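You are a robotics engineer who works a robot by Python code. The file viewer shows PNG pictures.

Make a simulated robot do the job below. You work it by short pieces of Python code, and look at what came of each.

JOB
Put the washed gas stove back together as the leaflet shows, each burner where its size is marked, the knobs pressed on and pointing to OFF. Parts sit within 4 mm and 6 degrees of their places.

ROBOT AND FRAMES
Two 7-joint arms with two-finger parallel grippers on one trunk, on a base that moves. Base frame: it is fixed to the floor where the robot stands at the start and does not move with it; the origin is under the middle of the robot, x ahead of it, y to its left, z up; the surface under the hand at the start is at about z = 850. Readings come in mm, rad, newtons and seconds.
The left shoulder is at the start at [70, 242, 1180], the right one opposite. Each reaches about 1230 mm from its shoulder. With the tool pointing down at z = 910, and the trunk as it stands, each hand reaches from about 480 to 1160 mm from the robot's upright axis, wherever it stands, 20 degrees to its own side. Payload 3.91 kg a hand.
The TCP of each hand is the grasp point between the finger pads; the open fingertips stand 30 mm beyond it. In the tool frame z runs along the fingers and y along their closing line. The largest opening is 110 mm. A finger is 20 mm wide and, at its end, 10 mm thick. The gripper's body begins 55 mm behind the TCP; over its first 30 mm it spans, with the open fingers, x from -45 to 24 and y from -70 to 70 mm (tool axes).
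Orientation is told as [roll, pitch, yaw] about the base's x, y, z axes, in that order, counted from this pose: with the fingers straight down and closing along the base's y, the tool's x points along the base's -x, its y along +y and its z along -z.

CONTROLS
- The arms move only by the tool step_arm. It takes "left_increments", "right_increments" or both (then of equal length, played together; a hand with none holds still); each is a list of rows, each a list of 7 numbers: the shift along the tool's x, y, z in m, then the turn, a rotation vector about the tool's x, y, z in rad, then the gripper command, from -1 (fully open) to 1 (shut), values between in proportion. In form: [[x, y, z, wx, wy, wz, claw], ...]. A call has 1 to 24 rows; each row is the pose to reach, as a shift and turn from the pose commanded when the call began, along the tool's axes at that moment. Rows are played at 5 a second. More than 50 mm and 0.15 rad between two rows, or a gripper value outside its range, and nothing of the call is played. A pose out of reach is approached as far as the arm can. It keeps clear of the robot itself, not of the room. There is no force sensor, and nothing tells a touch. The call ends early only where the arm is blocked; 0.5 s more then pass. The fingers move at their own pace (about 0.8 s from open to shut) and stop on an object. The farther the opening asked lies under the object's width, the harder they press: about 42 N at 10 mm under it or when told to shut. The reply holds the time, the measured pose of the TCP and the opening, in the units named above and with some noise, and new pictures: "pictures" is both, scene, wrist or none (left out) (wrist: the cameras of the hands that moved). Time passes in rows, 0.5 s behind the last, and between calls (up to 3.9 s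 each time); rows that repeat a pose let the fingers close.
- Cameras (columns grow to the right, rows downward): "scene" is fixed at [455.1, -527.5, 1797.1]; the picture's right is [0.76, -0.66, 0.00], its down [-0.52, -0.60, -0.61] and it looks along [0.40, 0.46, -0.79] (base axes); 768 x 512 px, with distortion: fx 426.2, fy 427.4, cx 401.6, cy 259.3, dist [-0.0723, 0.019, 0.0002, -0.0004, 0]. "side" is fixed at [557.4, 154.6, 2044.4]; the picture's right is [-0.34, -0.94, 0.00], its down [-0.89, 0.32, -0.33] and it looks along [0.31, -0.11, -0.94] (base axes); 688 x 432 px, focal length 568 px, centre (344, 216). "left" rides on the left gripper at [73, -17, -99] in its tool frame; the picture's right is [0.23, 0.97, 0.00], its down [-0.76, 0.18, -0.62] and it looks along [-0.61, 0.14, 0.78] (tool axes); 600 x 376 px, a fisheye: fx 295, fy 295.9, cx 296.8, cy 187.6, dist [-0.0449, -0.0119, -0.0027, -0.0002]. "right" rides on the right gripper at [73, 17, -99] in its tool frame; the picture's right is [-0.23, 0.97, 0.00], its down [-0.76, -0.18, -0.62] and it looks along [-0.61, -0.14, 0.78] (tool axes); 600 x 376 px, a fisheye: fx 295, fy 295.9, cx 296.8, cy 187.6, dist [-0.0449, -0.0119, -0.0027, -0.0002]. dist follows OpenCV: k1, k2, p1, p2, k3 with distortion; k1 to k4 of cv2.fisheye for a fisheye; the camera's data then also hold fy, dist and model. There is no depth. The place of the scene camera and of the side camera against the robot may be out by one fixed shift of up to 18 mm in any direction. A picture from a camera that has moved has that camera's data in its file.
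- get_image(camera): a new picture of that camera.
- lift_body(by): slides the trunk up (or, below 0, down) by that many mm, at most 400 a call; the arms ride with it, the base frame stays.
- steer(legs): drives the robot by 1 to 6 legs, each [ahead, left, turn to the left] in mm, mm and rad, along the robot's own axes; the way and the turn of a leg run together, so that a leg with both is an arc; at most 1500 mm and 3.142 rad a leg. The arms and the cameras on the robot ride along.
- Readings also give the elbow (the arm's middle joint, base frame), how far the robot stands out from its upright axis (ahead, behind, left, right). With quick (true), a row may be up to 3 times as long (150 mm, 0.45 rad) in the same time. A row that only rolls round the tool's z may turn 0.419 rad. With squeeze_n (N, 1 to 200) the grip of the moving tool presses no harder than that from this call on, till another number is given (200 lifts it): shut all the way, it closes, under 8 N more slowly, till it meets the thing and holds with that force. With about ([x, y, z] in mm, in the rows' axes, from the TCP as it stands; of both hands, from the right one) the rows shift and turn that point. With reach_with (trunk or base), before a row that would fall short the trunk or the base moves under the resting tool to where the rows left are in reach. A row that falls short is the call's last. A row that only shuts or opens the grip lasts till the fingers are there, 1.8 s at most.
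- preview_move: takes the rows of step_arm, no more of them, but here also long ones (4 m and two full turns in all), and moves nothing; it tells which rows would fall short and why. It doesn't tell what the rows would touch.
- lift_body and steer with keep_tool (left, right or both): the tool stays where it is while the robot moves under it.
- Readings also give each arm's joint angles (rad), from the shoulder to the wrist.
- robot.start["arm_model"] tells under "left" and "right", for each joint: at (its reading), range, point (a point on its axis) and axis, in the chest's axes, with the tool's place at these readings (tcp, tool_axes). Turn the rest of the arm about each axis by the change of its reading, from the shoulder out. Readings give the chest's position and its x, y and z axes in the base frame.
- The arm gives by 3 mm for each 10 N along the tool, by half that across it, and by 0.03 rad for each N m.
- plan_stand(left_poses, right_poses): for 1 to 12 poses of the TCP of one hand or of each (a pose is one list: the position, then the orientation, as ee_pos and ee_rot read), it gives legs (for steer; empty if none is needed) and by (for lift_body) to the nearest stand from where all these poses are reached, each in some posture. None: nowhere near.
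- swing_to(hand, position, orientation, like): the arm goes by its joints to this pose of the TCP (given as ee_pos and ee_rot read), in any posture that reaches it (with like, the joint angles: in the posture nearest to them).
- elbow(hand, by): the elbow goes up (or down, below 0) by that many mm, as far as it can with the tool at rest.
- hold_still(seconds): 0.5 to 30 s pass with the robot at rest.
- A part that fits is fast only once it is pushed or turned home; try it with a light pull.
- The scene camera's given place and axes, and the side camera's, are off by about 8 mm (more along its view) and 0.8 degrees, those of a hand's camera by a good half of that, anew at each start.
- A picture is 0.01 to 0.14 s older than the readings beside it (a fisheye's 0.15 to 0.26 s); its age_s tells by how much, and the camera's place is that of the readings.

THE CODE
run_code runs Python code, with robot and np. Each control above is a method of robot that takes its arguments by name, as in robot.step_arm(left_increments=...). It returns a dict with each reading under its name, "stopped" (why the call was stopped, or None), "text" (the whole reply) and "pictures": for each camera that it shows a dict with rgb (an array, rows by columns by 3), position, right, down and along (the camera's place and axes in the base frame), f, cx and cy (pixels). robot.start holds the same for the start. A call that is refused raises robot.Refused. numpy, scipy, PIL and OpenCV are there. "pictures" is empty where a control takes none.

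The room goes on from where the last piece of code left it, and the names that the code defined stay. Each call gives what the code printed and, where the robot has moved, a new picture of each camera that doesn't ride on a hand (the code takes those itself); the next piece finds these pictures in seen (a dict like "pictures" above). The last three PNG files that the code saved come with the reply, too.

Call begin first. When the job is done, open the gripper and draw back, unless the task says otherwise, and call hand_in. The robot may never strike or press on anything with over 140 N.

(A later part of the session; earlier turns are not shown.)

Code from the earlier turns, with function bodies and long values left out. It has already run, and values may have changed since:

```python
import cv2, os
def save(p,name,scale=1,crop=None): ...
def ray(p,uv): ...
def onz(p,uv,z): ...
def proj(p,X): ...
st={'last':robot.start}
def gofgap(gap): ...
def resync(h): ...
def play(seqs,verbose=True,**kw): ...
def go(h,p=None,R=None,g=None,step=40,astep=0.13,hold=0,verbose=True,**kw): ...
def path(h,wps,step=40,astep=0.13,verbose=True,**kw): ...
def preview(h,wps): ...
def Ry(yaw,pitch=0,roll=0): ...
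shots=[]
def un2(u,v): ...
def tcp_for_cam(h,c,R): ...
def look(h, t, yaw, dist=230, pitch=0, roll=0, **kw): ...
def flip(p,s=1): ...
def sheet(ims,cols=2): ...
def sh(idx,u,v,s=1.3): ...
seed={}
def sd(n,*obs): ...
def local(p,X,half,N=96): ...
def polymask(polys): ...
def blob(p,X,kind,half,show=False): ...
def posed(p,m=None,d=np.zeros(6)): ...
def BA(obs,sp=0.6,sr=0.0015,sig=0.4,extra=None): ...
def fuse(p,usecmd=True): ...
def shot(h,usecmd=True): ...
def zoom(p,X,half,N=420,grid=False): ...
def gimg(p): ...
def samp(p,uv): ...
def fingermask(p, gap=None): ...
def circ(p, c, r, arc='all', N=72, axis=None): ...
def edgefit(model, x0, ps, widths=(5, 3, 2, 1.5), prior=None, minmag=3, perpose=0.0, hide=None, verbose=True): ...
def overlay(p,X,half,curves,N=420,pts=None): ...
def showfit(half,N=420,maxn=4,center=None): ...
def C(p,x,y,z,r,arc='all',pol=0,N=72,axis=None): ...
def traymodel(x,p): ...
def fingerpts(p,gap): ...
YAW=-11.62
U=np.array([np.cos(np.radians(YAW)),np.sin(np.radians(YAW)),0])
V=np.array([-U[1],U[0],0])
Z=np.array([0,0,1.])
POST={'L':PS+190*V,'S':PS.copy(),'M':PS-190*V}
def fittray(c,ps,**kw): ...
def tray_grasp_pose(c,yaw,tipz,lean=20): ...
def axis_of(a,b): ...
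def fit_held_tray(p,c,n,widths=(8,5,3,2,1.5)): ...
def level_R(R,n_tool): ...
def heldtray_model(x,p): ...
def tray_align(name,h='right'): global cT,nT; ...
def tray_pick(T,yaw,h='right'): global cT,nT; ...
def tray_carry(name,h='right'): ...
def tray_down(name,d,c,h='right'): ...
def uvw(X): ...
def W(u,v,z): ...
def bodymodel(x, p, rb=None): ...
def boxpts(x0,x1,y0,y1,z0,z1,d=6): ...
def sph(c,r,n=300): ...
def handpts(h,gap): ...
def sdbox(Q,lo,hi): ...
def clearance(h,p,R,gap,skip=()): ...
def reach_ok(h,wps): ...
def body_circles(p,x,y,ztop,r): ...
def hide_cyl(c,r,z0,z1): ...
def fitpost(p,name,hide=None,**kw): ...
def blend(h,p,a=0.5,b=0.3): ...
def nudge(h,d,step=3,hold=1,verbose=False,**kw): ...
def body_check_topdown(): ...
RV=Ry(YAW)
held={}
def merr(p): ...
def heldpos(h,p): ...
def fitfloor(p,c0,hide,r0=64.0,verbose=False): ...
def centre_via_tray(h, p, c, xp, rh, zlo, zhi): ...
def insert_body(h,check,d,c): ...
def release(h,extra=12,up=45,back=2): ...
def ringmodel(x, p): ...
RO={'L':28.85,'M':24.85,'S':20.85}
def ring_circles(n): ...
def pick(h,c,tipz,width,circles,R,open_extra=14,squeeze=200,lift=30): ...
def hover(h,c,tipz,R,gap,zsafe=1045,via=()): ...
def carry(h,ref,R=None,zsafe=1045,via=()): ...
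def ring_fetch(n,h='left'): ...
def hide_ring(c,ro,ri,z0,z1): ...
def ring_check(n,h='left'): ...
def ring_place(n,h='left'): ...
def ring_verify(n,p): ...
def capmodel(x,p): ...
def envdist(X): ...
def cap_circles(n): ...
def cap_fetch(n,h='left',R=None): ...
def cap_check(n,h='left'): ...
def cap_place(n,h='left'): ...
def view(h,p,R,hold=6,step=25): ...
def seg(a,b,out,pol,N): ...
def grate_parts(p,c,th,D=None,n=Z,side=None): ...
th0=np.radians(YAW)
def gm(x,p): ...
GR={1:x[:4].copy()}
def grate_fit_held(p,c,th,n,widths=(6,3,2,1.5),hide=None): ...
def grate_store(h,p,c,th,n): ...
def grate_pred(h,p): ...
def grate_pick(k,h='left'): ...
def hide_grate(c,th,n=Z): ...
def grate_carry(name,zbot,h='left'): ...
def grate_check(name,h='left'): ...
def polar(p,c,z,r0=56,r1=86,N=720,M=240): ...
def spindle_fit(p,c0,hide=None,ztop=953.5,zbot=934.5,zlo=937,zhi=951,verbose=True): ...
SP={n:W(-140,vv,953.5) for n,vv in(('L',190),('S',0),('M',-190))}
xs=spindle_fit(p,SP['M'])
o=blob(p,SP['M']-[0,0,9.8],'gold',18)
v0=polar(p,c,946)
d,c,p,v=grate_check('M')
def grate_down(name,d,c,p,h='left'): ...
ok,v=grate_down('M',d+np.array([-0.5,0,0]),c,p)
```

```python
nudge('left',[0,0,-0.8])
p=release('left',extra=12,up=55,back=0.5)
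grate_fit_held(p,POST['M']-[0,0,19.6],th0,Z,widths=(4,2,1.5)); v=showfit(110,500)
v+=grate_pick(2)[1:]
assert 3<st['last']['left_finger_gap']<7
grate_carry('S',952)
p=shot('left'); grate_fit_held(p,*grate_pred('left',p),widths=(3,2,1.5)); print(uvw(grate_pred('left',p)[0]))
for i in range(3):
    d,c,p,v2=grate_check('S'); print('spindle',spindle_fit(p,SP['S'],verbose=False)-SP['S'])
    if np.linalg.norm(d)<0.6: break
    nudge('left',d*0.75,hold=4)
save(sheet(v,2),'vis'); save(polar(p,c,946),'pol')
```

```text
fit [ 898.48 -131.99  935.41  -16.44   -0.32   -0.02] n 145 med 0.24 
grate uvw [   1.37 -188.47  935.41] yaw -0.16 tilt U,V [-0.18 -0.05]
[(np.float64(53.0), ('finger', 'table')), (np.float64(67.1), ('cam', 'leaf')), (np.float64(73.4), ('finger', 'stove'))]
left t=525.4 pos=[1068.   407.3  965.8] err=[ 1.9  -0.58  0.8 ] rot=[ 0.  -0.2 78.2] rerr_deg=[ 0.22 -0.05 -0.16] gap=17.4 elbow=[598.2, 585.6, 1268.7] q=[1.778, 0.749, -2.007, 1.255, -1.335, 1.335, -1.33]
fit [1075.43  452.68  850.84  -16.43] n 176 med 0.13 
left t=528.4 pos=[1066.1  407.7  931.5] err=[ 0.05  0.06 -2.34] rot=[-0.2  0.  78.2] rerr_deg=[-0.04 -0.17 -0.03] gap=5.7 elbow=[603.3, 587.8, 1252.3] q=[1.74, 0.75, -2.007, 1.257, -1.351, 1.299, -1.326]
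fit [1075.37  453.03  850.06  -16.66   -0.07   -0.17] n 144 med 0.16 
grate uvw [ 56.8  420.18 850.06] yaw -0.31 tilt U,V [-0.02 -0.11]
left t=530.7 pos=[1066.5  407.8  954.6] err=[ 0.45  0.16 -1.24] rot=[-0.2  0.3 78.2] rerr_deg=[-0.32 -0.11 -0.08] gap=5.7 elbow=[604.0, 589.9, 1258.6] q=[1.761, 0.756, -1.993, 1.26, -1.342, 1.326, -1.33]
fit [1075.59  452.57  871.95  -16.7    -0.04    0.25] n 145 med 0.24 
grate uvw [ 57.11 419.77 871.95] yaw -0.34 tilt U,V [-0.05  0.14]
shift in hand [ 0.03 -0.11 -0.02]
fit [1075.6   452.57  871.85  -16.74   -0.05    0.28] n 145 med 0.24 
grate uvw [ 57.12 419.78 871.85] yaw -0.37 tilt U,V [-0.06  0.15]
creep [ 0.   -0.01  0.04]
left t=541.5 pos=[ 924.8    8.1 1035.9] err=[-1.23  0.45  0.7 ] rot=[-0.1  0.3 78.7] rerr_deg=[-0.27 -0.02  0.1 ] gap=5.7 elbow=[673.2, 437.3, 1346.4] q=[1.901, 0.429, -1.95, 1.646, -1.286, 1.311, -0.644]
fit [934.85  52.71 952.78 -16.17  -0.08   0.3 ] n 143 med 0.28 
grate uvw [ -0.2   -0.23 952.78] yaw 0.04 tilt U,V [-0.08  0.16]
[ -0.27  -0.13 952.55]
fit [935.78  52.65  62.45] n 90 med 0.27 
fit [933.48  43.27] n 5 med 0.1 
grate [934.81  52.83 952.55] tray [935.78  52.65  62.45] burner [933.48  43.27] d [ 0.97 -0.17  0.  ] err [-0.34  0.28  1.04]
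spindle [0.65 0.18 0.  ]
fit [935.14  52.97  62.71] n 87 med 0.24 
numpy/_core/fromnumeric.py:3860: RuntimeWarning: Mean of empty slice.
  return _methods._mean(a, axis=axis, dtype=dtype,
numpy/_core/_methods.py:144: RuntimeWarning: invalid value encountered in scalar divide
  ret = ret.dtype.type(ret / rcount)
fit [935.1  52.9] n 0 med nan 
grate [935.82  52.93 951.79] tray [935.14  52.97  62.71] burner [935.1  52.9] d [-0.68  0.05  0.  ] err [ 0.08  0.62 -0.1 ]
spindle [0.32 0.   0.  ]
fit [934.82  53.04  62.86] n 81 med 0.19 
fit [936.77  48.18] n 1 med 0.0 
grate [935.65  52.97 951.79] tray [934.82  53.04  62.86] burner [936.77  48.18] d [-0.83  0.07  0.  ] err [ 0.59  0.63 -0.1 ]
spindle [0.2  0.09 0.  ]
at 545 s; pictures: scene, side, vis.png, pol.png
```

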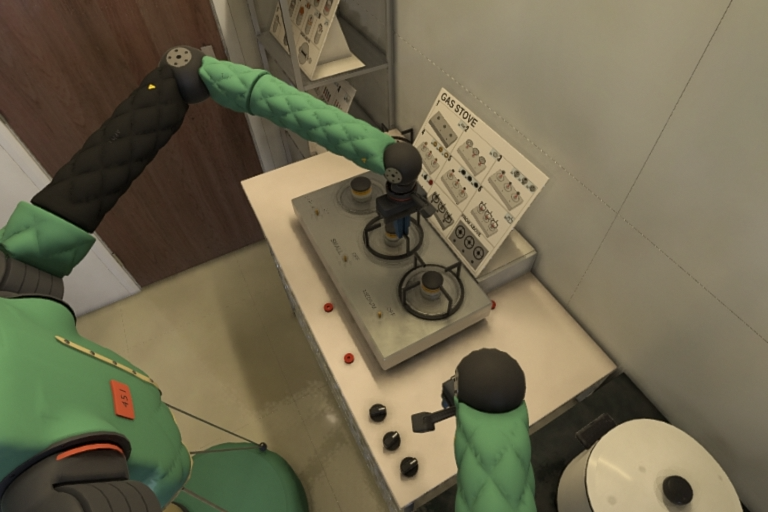

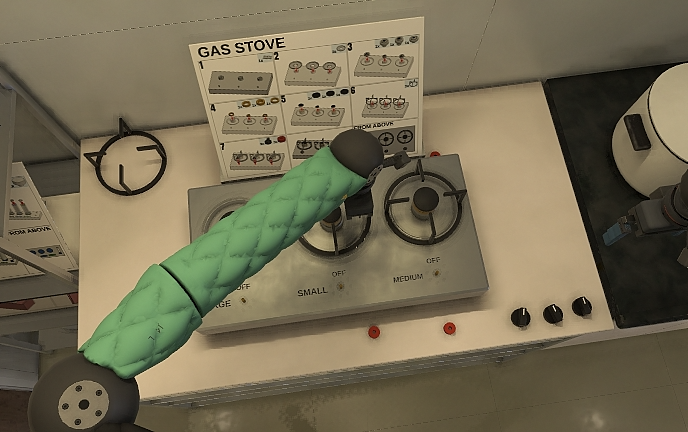

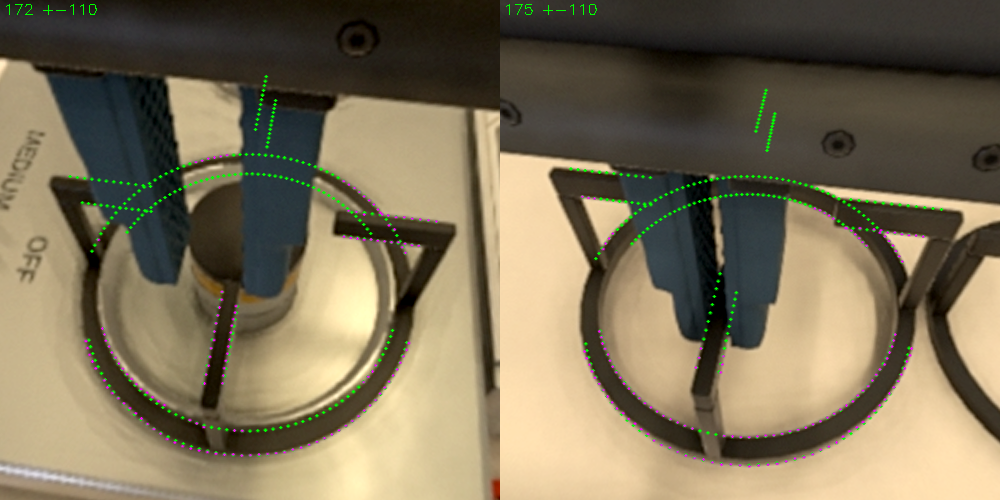

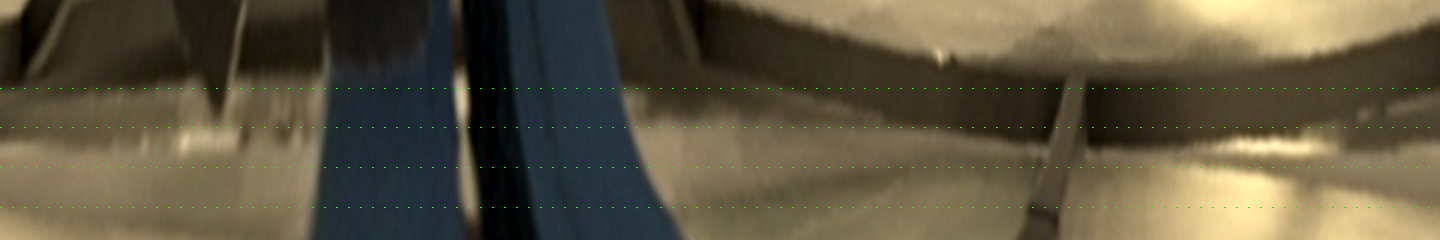

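```python
def grate_check(name,h='left'):
    p=shot(h); c,th,n=grate_pred(h,p)
    hb=hide_cyl(POST[name],RO[name]+1,936,989); hg=hide_grate(c,th,n); hd=lambda p:hb(p)|hg(p)
    x=edgefit(lambda x,p:[C(p,x[0],x[1],936.3,x[2],'all',-1,160)],[*POST[name][:2],63.5],[p],hide=hd,prior=[20,20,0.7],widths=(4,2.5,1.5)); v=showfit(100,700)
    d=np.r_[x[:2]-c[:2],0]-0.55*U; print('grate',c,'tray',x,'d',d,'err',merr(p))
    return d,c,p,v
for i in range(3):
    d,c,p,v2=grate_check('S')
    if np.linalg.norm(d)<0.6: break
    nudge('left',d*0.7,hold=4)
else: d,c,p,v2=grate_check('S')
save(polar(p,c,946),'pol')
ok,v=grate_down('S',d,c,p); save(sheet(v,2),'vis')
```

```text
fit [935.77  52.2   62.18] n 89 med 0.24 
grate [934.81  52.4  951.61] tray [935.77  52.2   62.18] d [ 0.42 -0.09  0.  ] err [ 0.19 -0.36 -0.41]
fit [934.85  52.14 941.81 -16.21  -0.41  -0.42] n 117 med 0.32 
grate uvw [ -0.09  -0.79 941.81] yaw 0.01 tilt U,V [-0.18 -0.28]
pred [ -0.19  -0.71 941.31] err change [-0.45 -0.15  0.46]
fit [934.37  53.69 935.31 -16.16  -0.58  -0.92] n 128 med 0.25 
grate uvw [ -0.88   0.62 935.31] yaw 0.04 tilt U,V [-0.22 -0.58]
pred [ -1.01   0.58 934.83] err change [-0.97  1.19  2.33]
at 549 s; pictures: scene, side, pol.png, vis.png
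```

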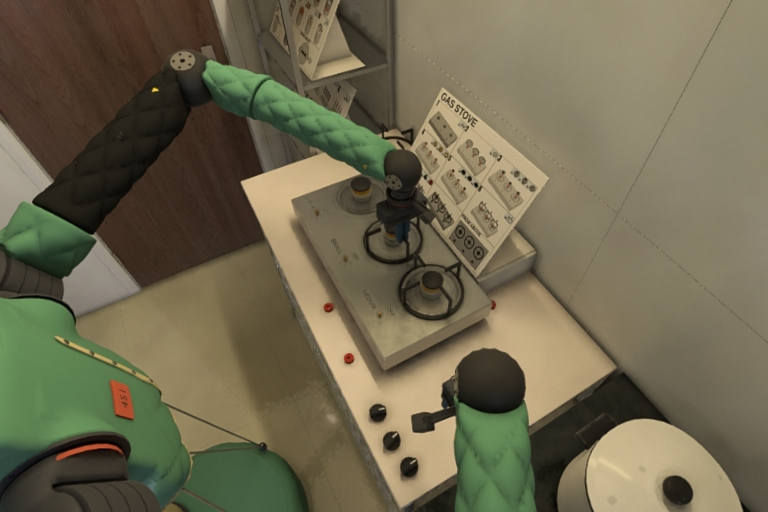

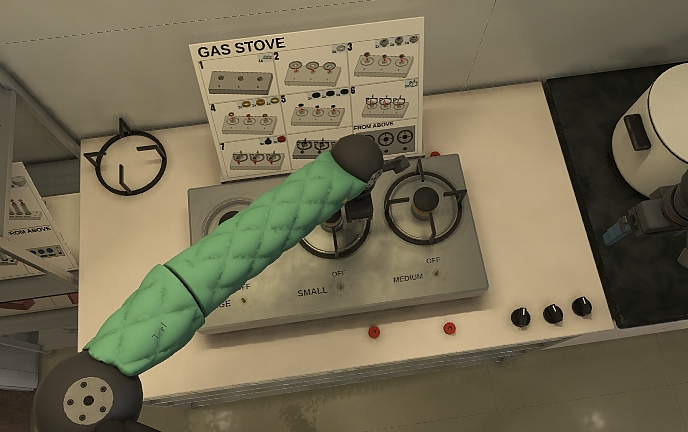

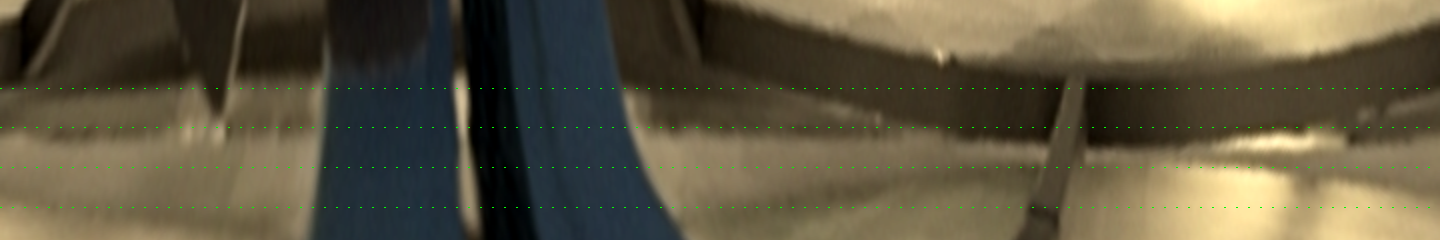

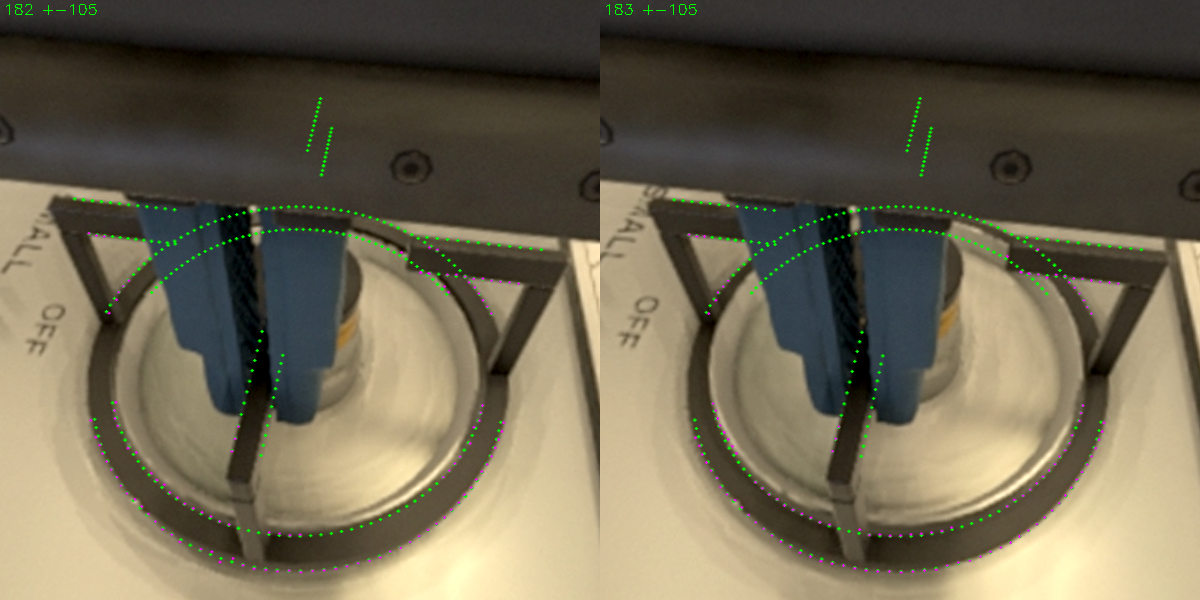

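```python
p=release('left',extra=12,up=55,back=1.5)
grate_fit_held(p,POST['S']-[0,0,19.6],th0,Z,widths=(4,2,1.5))
A=[];b=[]
for q,uv in (sh(76,413,190),sh(77,1237,200),sh(22,1118,690),(shots[78],un2(200,502))):
    d=ray(q,uv)[0][:2]; d/=np.linalg.norm(d); nrm=np.array([-d[1],d[0]]); A.append(nrm); b.append(nrm@q['position'][:2])
xy=np.linalg.lstsq(np.array(A),np.array(b),rcond=None)[0]; print('wall joint',uvw([*xy,0]),np.array(A)@xy-b)
go('left',W(-20,300,1110),Ry(YAW+90),hold=2)
R=Ry(YAW+89.5); print(reach_ok('left',[dict(p=W(230,386,1110),R=R),dict(p=W(230,386,933),R=R)]))
```

```text
fit [935.51  52.56 934.52 -16.19  -0.32  -0.14] n 164 med 0.18 
grate uvw [  0.47  -0.25 934.52] yaw 0.02 tilt U,V [-0.16 -0.12]
wall joint [ 317.86 -361.39    0.  ] [-1.69  0.66  0.49  0.62]
left t=554.0 pos=[ 976.4  350.7 1107.6] err=[ 0.46 -0.08 -2.4 ] rot=[ 0.   0.1 78.2] rerr_deg=[-0.11  0.02 -0.23] gap=17.4 elbow=[543.3, 624.6, 1338.1] q=[1.997, 0.841, -1.991, 1.557, -1.29, 1.477, -1.134]
left hand would fall short: row 1, 2 (row 1: the arm is stretched; short by 21.0 mm and 0.0 rad; no clear posture reaches the last pose from here; it does with the base 100.0 mm ahead and 0.0 to the left; with reach_with the robot looks for a place from which the rows are in reach)
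False
at 554 s; pictures: scene, side
```

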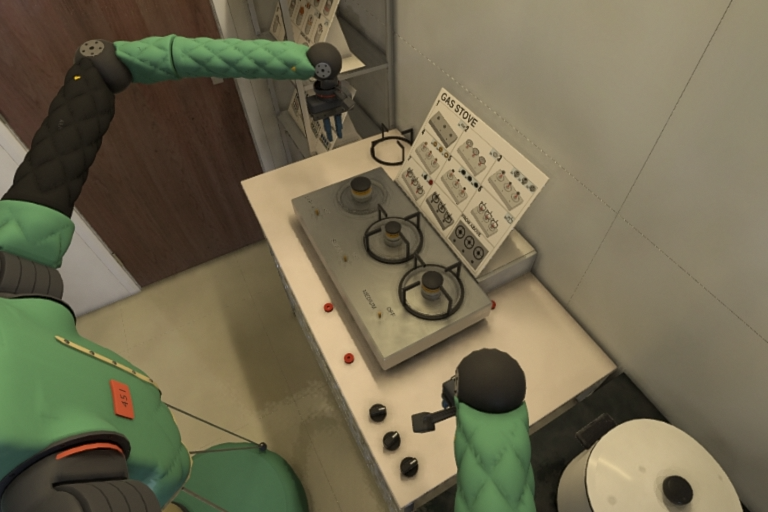

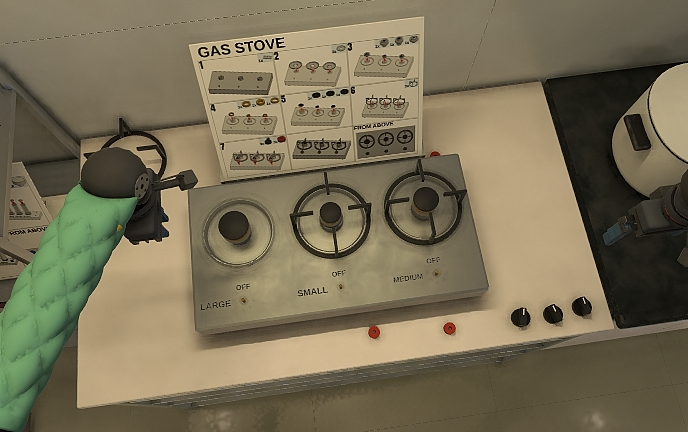

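```python
def drive(legs):
    r=robot.steer(legs=legs); st['last']=r; print(r['stopped'],r['robot x, y, heading'])
    st['last']=robot.hold_still(seconds=1.5)
    for h in('left','right'):
        resync(h); p=shot(h,usecmd=False); blend(h,p,1,1)
drive([[75,0,0]])
def grate_pick(k,h='left'):
    c=GR[k][:3].copy(); th=GR[k][3]/80
    def gp(c,th):
        e1=np.array([-np.sin(th),np.cos(th),0]); return c-e1*46,Ry(np.degrees(th)+90)
    g,R=gp(c,th); print(clearance(h,np.array([g[0],g[1],933.]),R,18))
    assert reach_ok(h,[dict(p=[g[0],g[1],1075],R=R),dict(p=[g[0],g[1],933],R=R)])
    go(h,np.array([g[0],g[1],1060])-U*40,R,step=25,verbose=False)
    go(h,np.array([g[0],g[1],1040]),R,step=8,verbose=False)
    p=hover(h,g,935,R,18,zsafe=1040)
    x=edgefit(lambda x,p:grate_parts(p,x[:3],x[3]/80),[*c,th*80],[p],widths=(6,3,2,1.5),prior=[9,9,2,9]); v=showfit(110,500)
    assert np.linalg.norm(x[:3]-c)<4
    c=x[:3]; th=x[3]/80; g,R=gp(c,th); pg=np.array([g[0],g[1],c[2]+53+30])
    path(h,[dict(p=pg,R=R,step=6,hold=1),dict(g=gofgap(9),hold=1),dict(g=1,hold=3)])
    p=shot(h); grate_store(h,p,*grate_fit_held(p,c,th,Z)); c0=held[h]['c'].copy()
    nudge(h,[0,0,8],step=4,hold=0); nudge(h,Z*14-U*40,step=8,hold=5,verbose=True)
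    p=shot(h); grate_store(h,p,*grate_fit_held(p,*grate_pred(h,p),widths=(10,6,3,2,1.5))); v+=showfit(110,500); print('shift in hand',held[h]['c']-c0)
    return v
v=grate_pick(3); save(sheet(v,2),'vis')
```

```text
None [191.6, 0.9, -0.0]
[(np.float64(10.5), ('body', 'wall')), (np.float64(22.9), ('wrist', 'wall')), (np.float64(34.6), ('cam', 'wall'))]
left t=563.1 pos=[1238.4  383.6  965.7] err=[ 0.15 -0.83  0.7 ] rot=[ 0.  -0.1 77.7] rerr_deg=[ 0.11 -0.02 -0.19] gap=17.4 elbow=[740.0, 492.3, 1243.4] q=[1.695, 0.536, -1.96, 0.867, -1.279, 1.388, -1.501]
fit [1249.46  429.04  851.48  -17.25] n 176 med 0.24 
left t=566.1 pos=[1239.6  384.   933.7] err=[-0.01 -0.1  -0.78] rot=[-0.2 -0.1 77.8] rerr_deg=[ 0.02 -0.18  0.11] gap=5.7 elbow=[748.3, 484.7, 1223.7] q=[1.658, 0.529, -1.957, 0.85, -1.286, 1.356, -1.506]
fit [1249.96  428.98  850.44  -17.25   -0.37    0.01] n 143 med 0.15 
grate uvw [232.66 431.79 850.44] yaw -0.74 tilt U,V [-0.21 -0.04]
left t=569.3 pos=[1200.2  393.6  955.4] err=[-0.23  1.44 -1.08] rot=[-0.2  0.3 77.6] rerr_deg=[-0.33 -0.16 -0.01] gap=5.7 elbow=[717.6, 531.6, 1253.6] q=[1.735, 0.625, -2.005, 1.044, -1.278, 1.337, -1.429]
fit [1210.54  437.08  872.43  -17.46   -0.3     0.53] n 142 med 0.23 
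grate uvw [192.41 431.79 872.43] yaw -0.89 tilt U,V [-0.23  0.26]
shift in hand [ 0.09 -0.1  -0.06]
at 569 s; pictures: scene, side, vis.png
```

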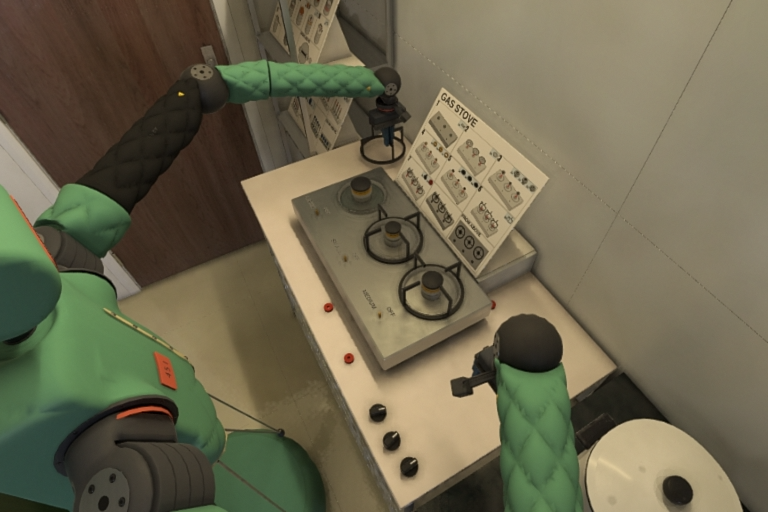

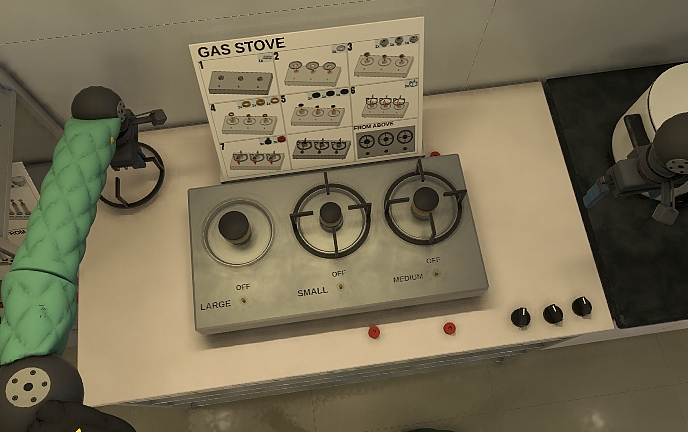

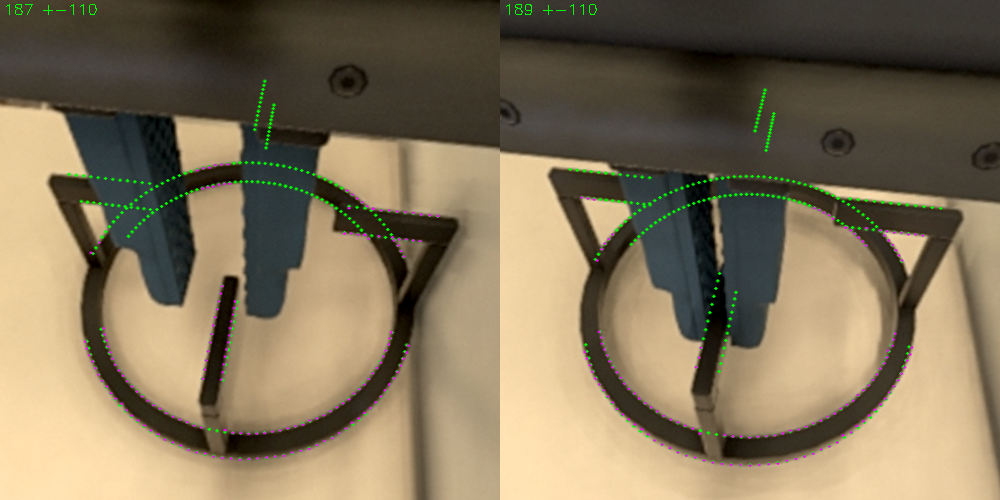

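```python
nudge('left',-U*150-V*15,step=20,hold=0)
grate_carry('L',952)
p=shot('left'); grate_fit_held(p,*grate_pred('left',p),widths=(3,2,1.5)); print(uvw(grate_pred('left',p)[0]))
for i in range(4):
    d,c,p,v2=grate_check('L')
    if np.linalg.norm(d)<0.6: break
    nudge('left',d*0.7,hold=4)
else: d,c,p,v2=grate_check('L')
save(polar(p,c,946),'pol')
ok,v=grate_down('L',d,c,p); save(sheet(v,2),'vis')
```

```text
left t=578.6 pos=[ 964.7  193.1 1034.8] err=[ 0.32 -0.62 -0.64] rot=[ 0.   0.  78.7] rerr_deg=[-0.11 -0.03  0.14] gap=5.7 elbow=[657.4, 587.7, 1331.6] q=[1.95, 0.749, -1.997, 1.833, -1.347, 1.344, -0.77]
fit [973.13 238.92 951.77 -16.15  -0.04   0.13] n 141 med 0.28 
grate uvw [ -0.22 189.87 951.77] yaw 0.06 tilt U,V [-0.04  0.07]
[ -0.22 189.95 951.7 ]
fit [973.68 236.56  61.6 ] n 78 med 0.44 
grate [973.14 239.   951.7 ] tray [973.68 236.56  61.6 ] d [-0.01 -2.33  0.  ] err [-0.28  0.11 -0.38]
fit [973.53 238.54  61.91] n 83 med 0.22 
grate [973.76 237.27 951.04] tray [973.53 238.54  61.91] d [-0.78  1.38  0.  ] err [ 0.53 -0.01 -1.37]
fit [973.56 236.6   61.96] n 81 med 0.28 
grate [972.2  237.61 951.72] tray [973.56 236.6   61.96] d [ 0.82 -0.9   0.  ] err [-0.88 -1.01 -0.36]
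fit [972.99 238.66  62.02] n 86 med 0.24 
grate [972.66 237.1  951.62] tray [972.99 238.66  62.02] d [-0.21  1.67  0.  ] err [-1.05 -0.83 -0.51]
fit [972.96 239.34  62.17] n 80 med 0.18 
grate [973.06 238.69 951.34] tray [972.96 239.34  62.17] d [-0.64  0.76  0.  ] err [-0.27 -0.22 -0.94]
fit [972.86 239.14 942.21 -16.22  -0.72  -1.43] n 141 med 0.26 
grate uvw [ -0.53 190.03 942.21] yaw 0.0 tilt U,V [-0.24 -0.89]
pred [ -0.82 189.79 941.52] err change [-0.28 -0.08  0.82]
fit [972.22 238.88 934.7  -16.06  -0.46  -0.9 ] n 126 med 0.34 
grate uvw [ -1.1  189.64 934.7 ] yaw 0.12 tilt U,V [-0.15 -0.56]
pred [ -1.12 189.57 934.31] err change [-0.52 -0.23  2.51]
at 587 s; pictures: scene, side, pol.png, vis.png
```

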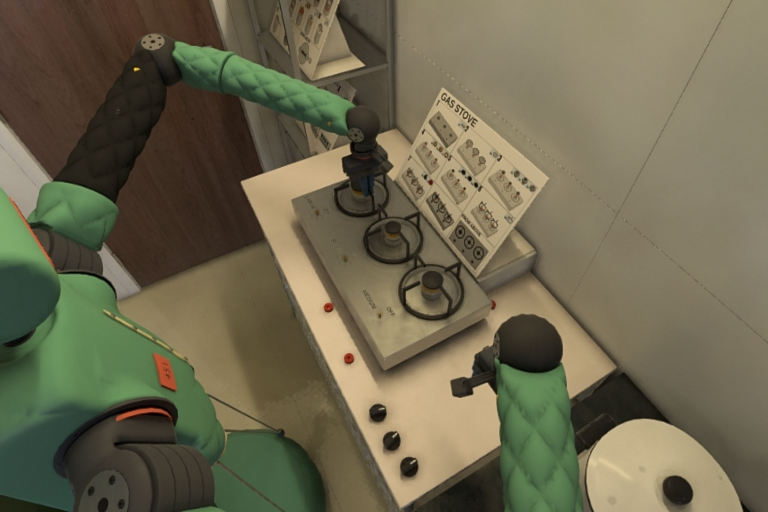

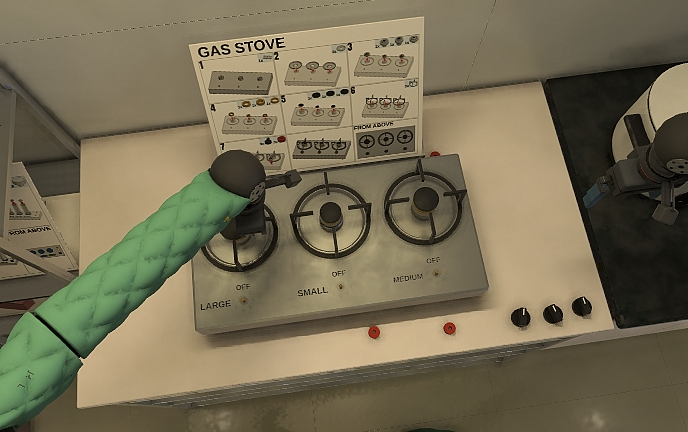

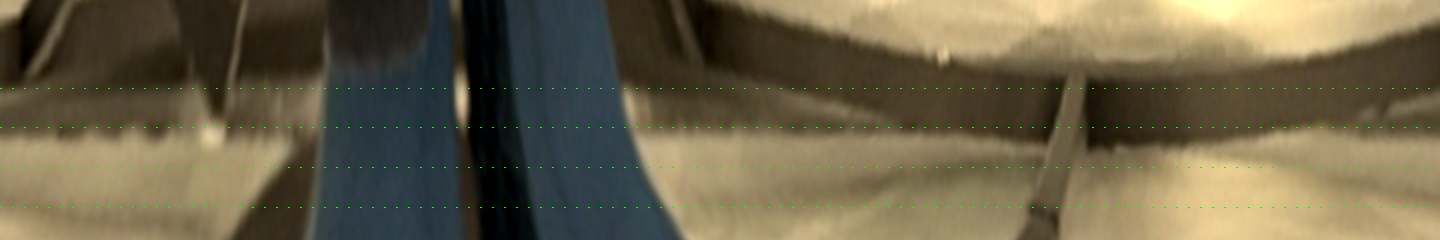

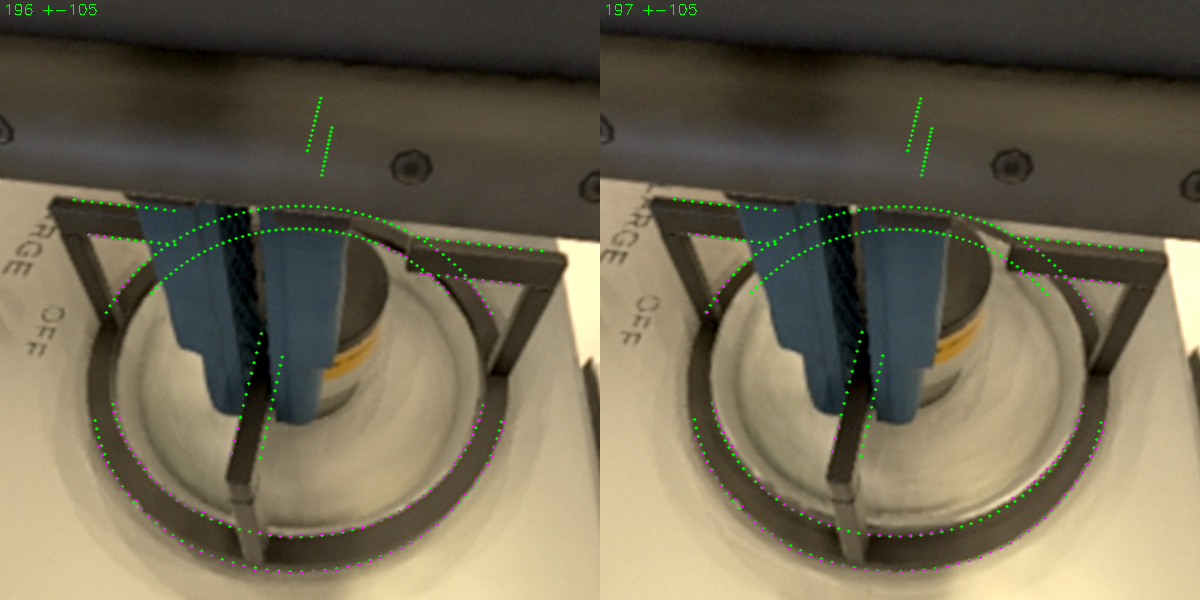

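```python
p=release('left',extra=12,up=60,back=1.5)
grate_fit_held(p,POST['L']-[0,0,19.6],th0,Z,widths=(4,2,1.5))
go('left',[860,380,1120],RV,g=-1,hold=1)
drive([[-170,0,0]])
def sealmodel(x,p): return [C(p,x[0],x[1],x[2],x[3],(95,265),1,48),C(p,x[0],x[1],x[5],x[3],(-80,80),0,48),C(p,x[0],x[1],x[2],x[4],(110,250),1,40)]
v=[];SEAL={}
for k,c0,ids in((1,seed['red1'],[13,14,15,9,36,32,40]),(2,seed['red2'],[26,27,36,25,28,32,13])):
    SEAL[k]=edgefit(sealmodel,[c0[0],c0[1],859,12,3.5,850],[shots[i] for i in ids],perpose=0.5,widths=(3,2,1.2)); v+=showfit(18,400,3)
ps=[view('right',W(-255,-405,985),RV),view('right',W(-290,-410,960),Ry(YAW,-12))]
save(sheet(v,3),'vis'); save(sheet([flip(p,1.3) for p in ps]),'sheet')
```

```text
fit [972.46 239.72 935.54 -17.28   0.56   0.48] n 168 med 0.35 
grate uvw [ -1.04 190.52 935.54] yaw -0.75 tilt U,V [0.26 0.33]
left t=593.4 pos=[ 860.   379.9 1119.2] err=[ 0.  -0.1 -0.8] rot=[ -0.2  -0.1 -11.3] rerr_deg=[-0.25 -0.07  0.28] gap=109.9 elbow=[487.2, 725.4, 1292.8] q=[2.042, 1.164, -1.897, 2.025, -1.363, 1.583, -2.51]
None [22.1, 2.4, -0.002]
fit [704.37  43.21 857.74  11.75   3.45 849.02] n 398 med 0.17 dp [[-0.2, -0.9, -0.1], [0.4, 0.3, 0.1], [-0.6, 0.6, 0.3], [-0.1, 0.2, -0.1], [1.0, -0.7, 0.1], [-0.4, 0.7, -0.4], [-0.1, -0.2, 0.1]]
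fit [ 658.87 -105.42  858.32   11.74    3.35  849.68] n 406 med 0.09 dp [[0.4, -0.2, 0.2], [-0.1, 0.3, -0.2], [0.8, -0.3, 0.2], [-0.1, -0.0, 0.0], [-0.1, -0.0, 0.1], [0.1, 1.1, -0.6], [-1.0, -0.9, 0.3]]
201 [-0.81  0.66 -1.26] [344.2, -717.7, 1235.0] [1.789, 1.152, -1.847, 2.276, -1.559, 1.454, -1.831]
202 [ 0.52 -0.12 -1.07] [317.4, -733.7, 1222.4] [1.766, 1.204, -1.895, 2.429, -1.848, 1.396, -1.681]
at 602 s; pictures: scene, side, vis.png, sheet.png
```

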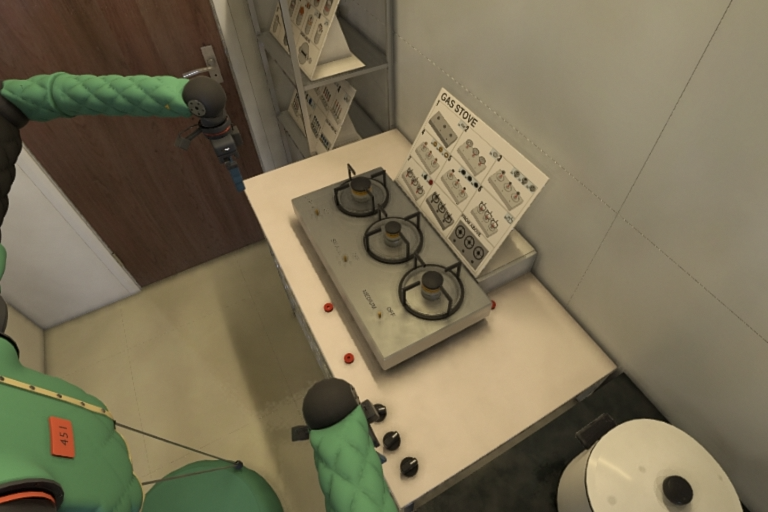

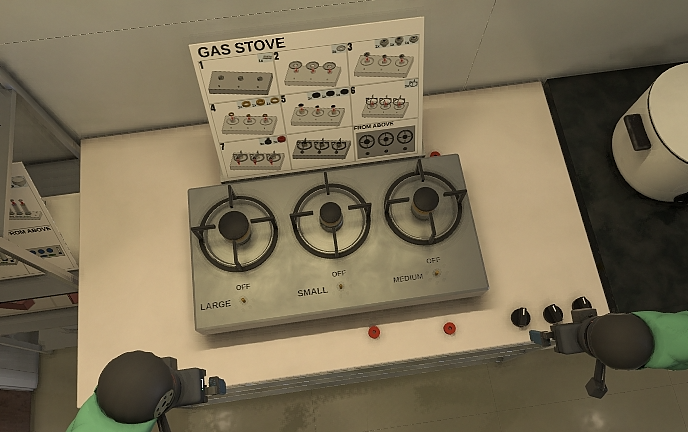

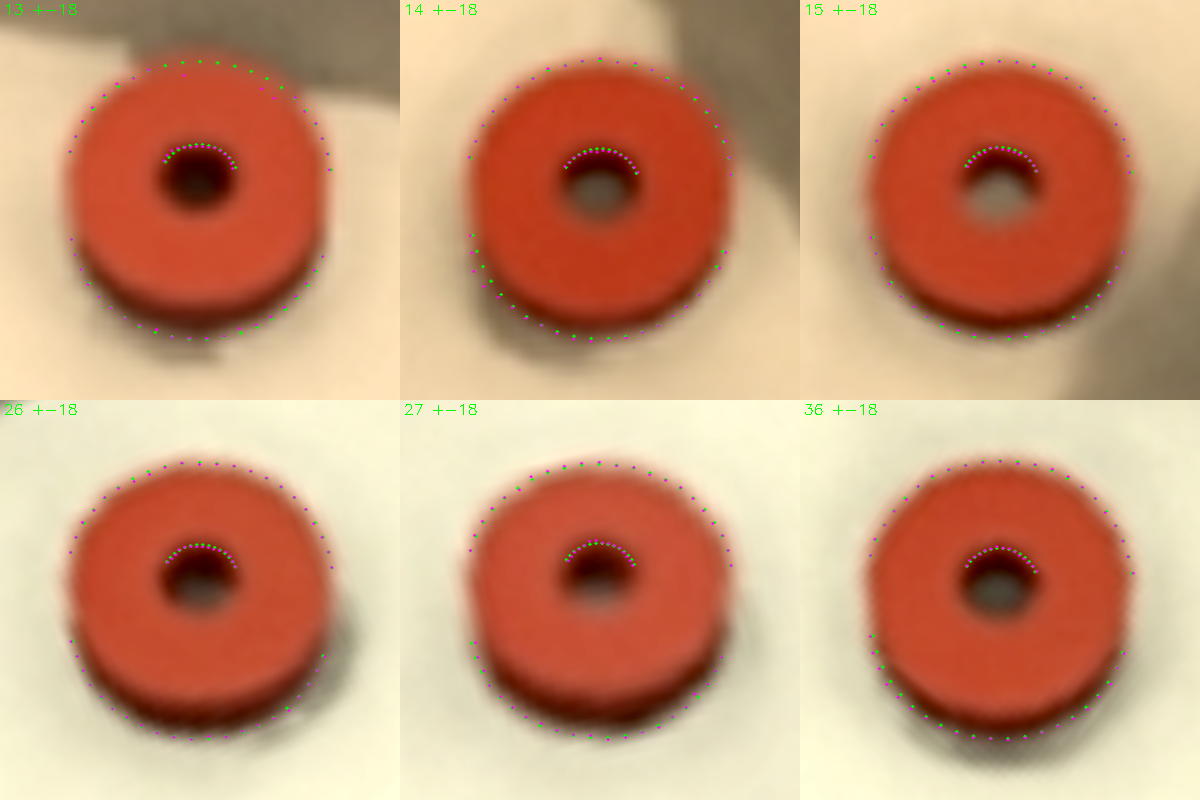

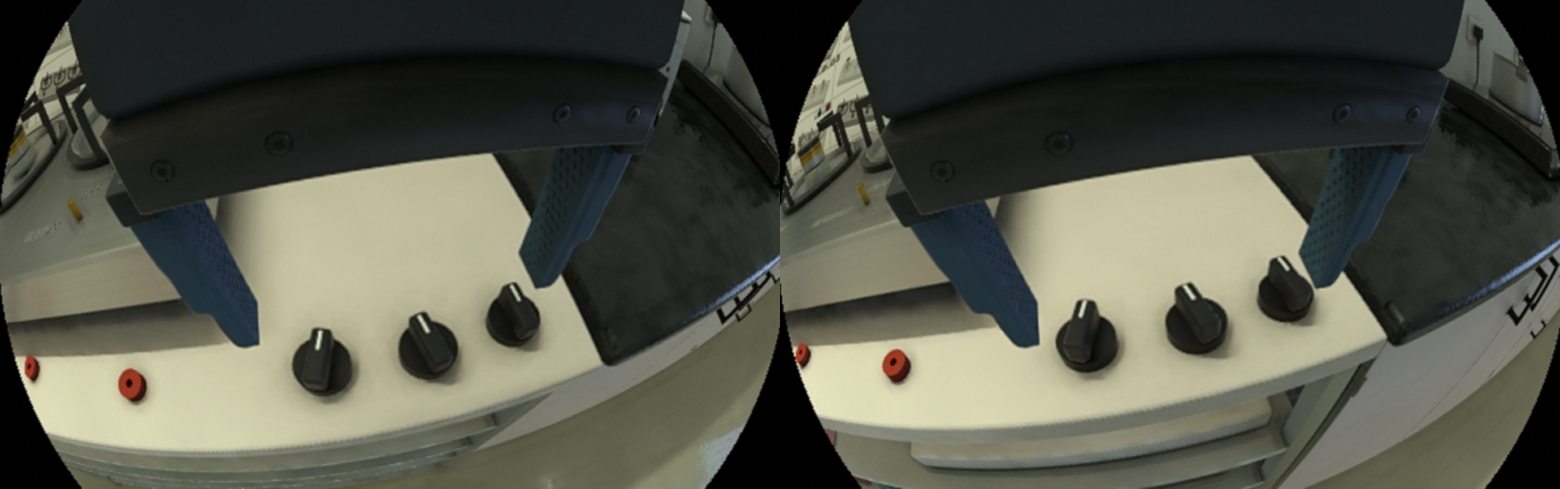

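```python
def seal_circles(p,x,y,z): return [C(p,x,y,z,11.8,(110,250),0,72),C(p,x,y,z-8.4,11.8,(-70,70),0,72),C(p,x,y,z,3.45,'all',1,40)]
def seal_fetch(c0,h='right',R=RV):
    c=np.array([c0[0],c0[1],858.1])
    print(clearance(h,np.array([c[0],c[1],851.3])-30*R[:,2],R,36,skip=[('finger','table')]))
    p=hover(h,c,880,R,36,zsafe=1060)
    x=edgefit(lambda x,p:seal_circles(p,x[0],x[1],858.1),c[:2],[p],widths=(6,3,2,1.5)); v=showfit(22,500)
    edgefit(lambda x,p:seal_circles(p,*x),[*x,858.1],[p])
    assert np.linalg.norm(x-c[:2])<3.5
    v+=pick(h,np.r_[x,858.1],851.3,24,seal_circles,R,open_extra=12)
    assert 20<st['last'][h+'_finger_gap']<25
    return v
v=seal_fetch(SEAL[1])
carry('right',SP['L']+U*22+[0,0,8.4+4],RV,zsafe=1030)
p=shot('right'); c=heldpos('right',p)
xs=spindle_fit(p,SP['L'],hide=hide_cyl(c,12.5,c[2]-8.4,c[2])); v+=showfit(18,500); print(c,xs,xs-SP['L'])
save(sheet(v,2),'vis'); save(flip(p,2),'R')
```

```text
[(np.float64(2.3), ('body', 'stove')), (np.float64(32.1), ('finger', 'stove')), (np.float64(59.1), ('wrist', 'stove'))]
right t=608.9 pos=[705.6  43.4 911.1] err=[1.23 0.19 1.1 ] rot=[ -0.3  -0.2 -11.7] rerr_deg=[-0.32 -0.11 -0.13] gap=35.9 elbow=[599.6, -438.3, 1225.2] q=[1.649, 0.436, -1.827, 1.89, -1.585, 1.335, -1.489]
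fit [703.62  43.35] n 96 med 0.13 
fit [702.99  43.67 859.55] n 96 med 0.12 
right t=613.6 pos=[704.3  43.2 882.2] err=[ 0.68 -0.15  0.9 ] rot=[  0.2   0.2 -11.6] rerr_deg=[ 0.27  0.18 -0.01] gap=21.6 elbow=[599.9, -433.5, 1203.1] q=[1.613, 0.433, -1.843, 1.88, -1.618, 1.307, -1.489]
fit [704.05  43.46] n 75 med 0.4 
in hand [-0.43 -0.02 23.41] err [0.08 0.2  0.31]
right t=614.9 pos=[705.4  42.6 911. ] err=[ 1.78 -0.75 -0.3 ] rot=[  0.2   0.2 -11.6] rerr_deg=[ 0.27  0.18 -0.01] gap=21.6 elbow=[598.6, -437.7, 1224.9] q=[1.648, 0.44, -1.827, 1.89, -1.581, 1.326, -1.492]
fit [703.25  43.68 890.47] n 66 med 0.12 
free fit - expected [-1.22  0.66  2.47]
fit [704.58  42.89] n 67 med 0.27 
slip [ 0.11 -0.13]
right t=620.5 pos=[857.3 263.  988.8] err=[ 0.04 -0.02 -0.51] rot=[  0.2   0.2 -11.6] rerr_deg=[ 0.27  0.18 -0.01] gap=21.6 elbow=[631.4, -194.9, 1237.2] q=[1.66, -0.019, -1.721, 1.192, -1.435, 1.452, -1.74]
fit [857.46 263.09] n 65 med 0.38 
held drift [-0.01 -0.03]
fit [835.95 267.76] n 34 med 0.24 
[857.46 263.09 965.87] [835.95 267.76 953.5 ] [-0.29  0.55  0.  ]
at 621 s; pictures: scene, side, vis.png, R.png
```

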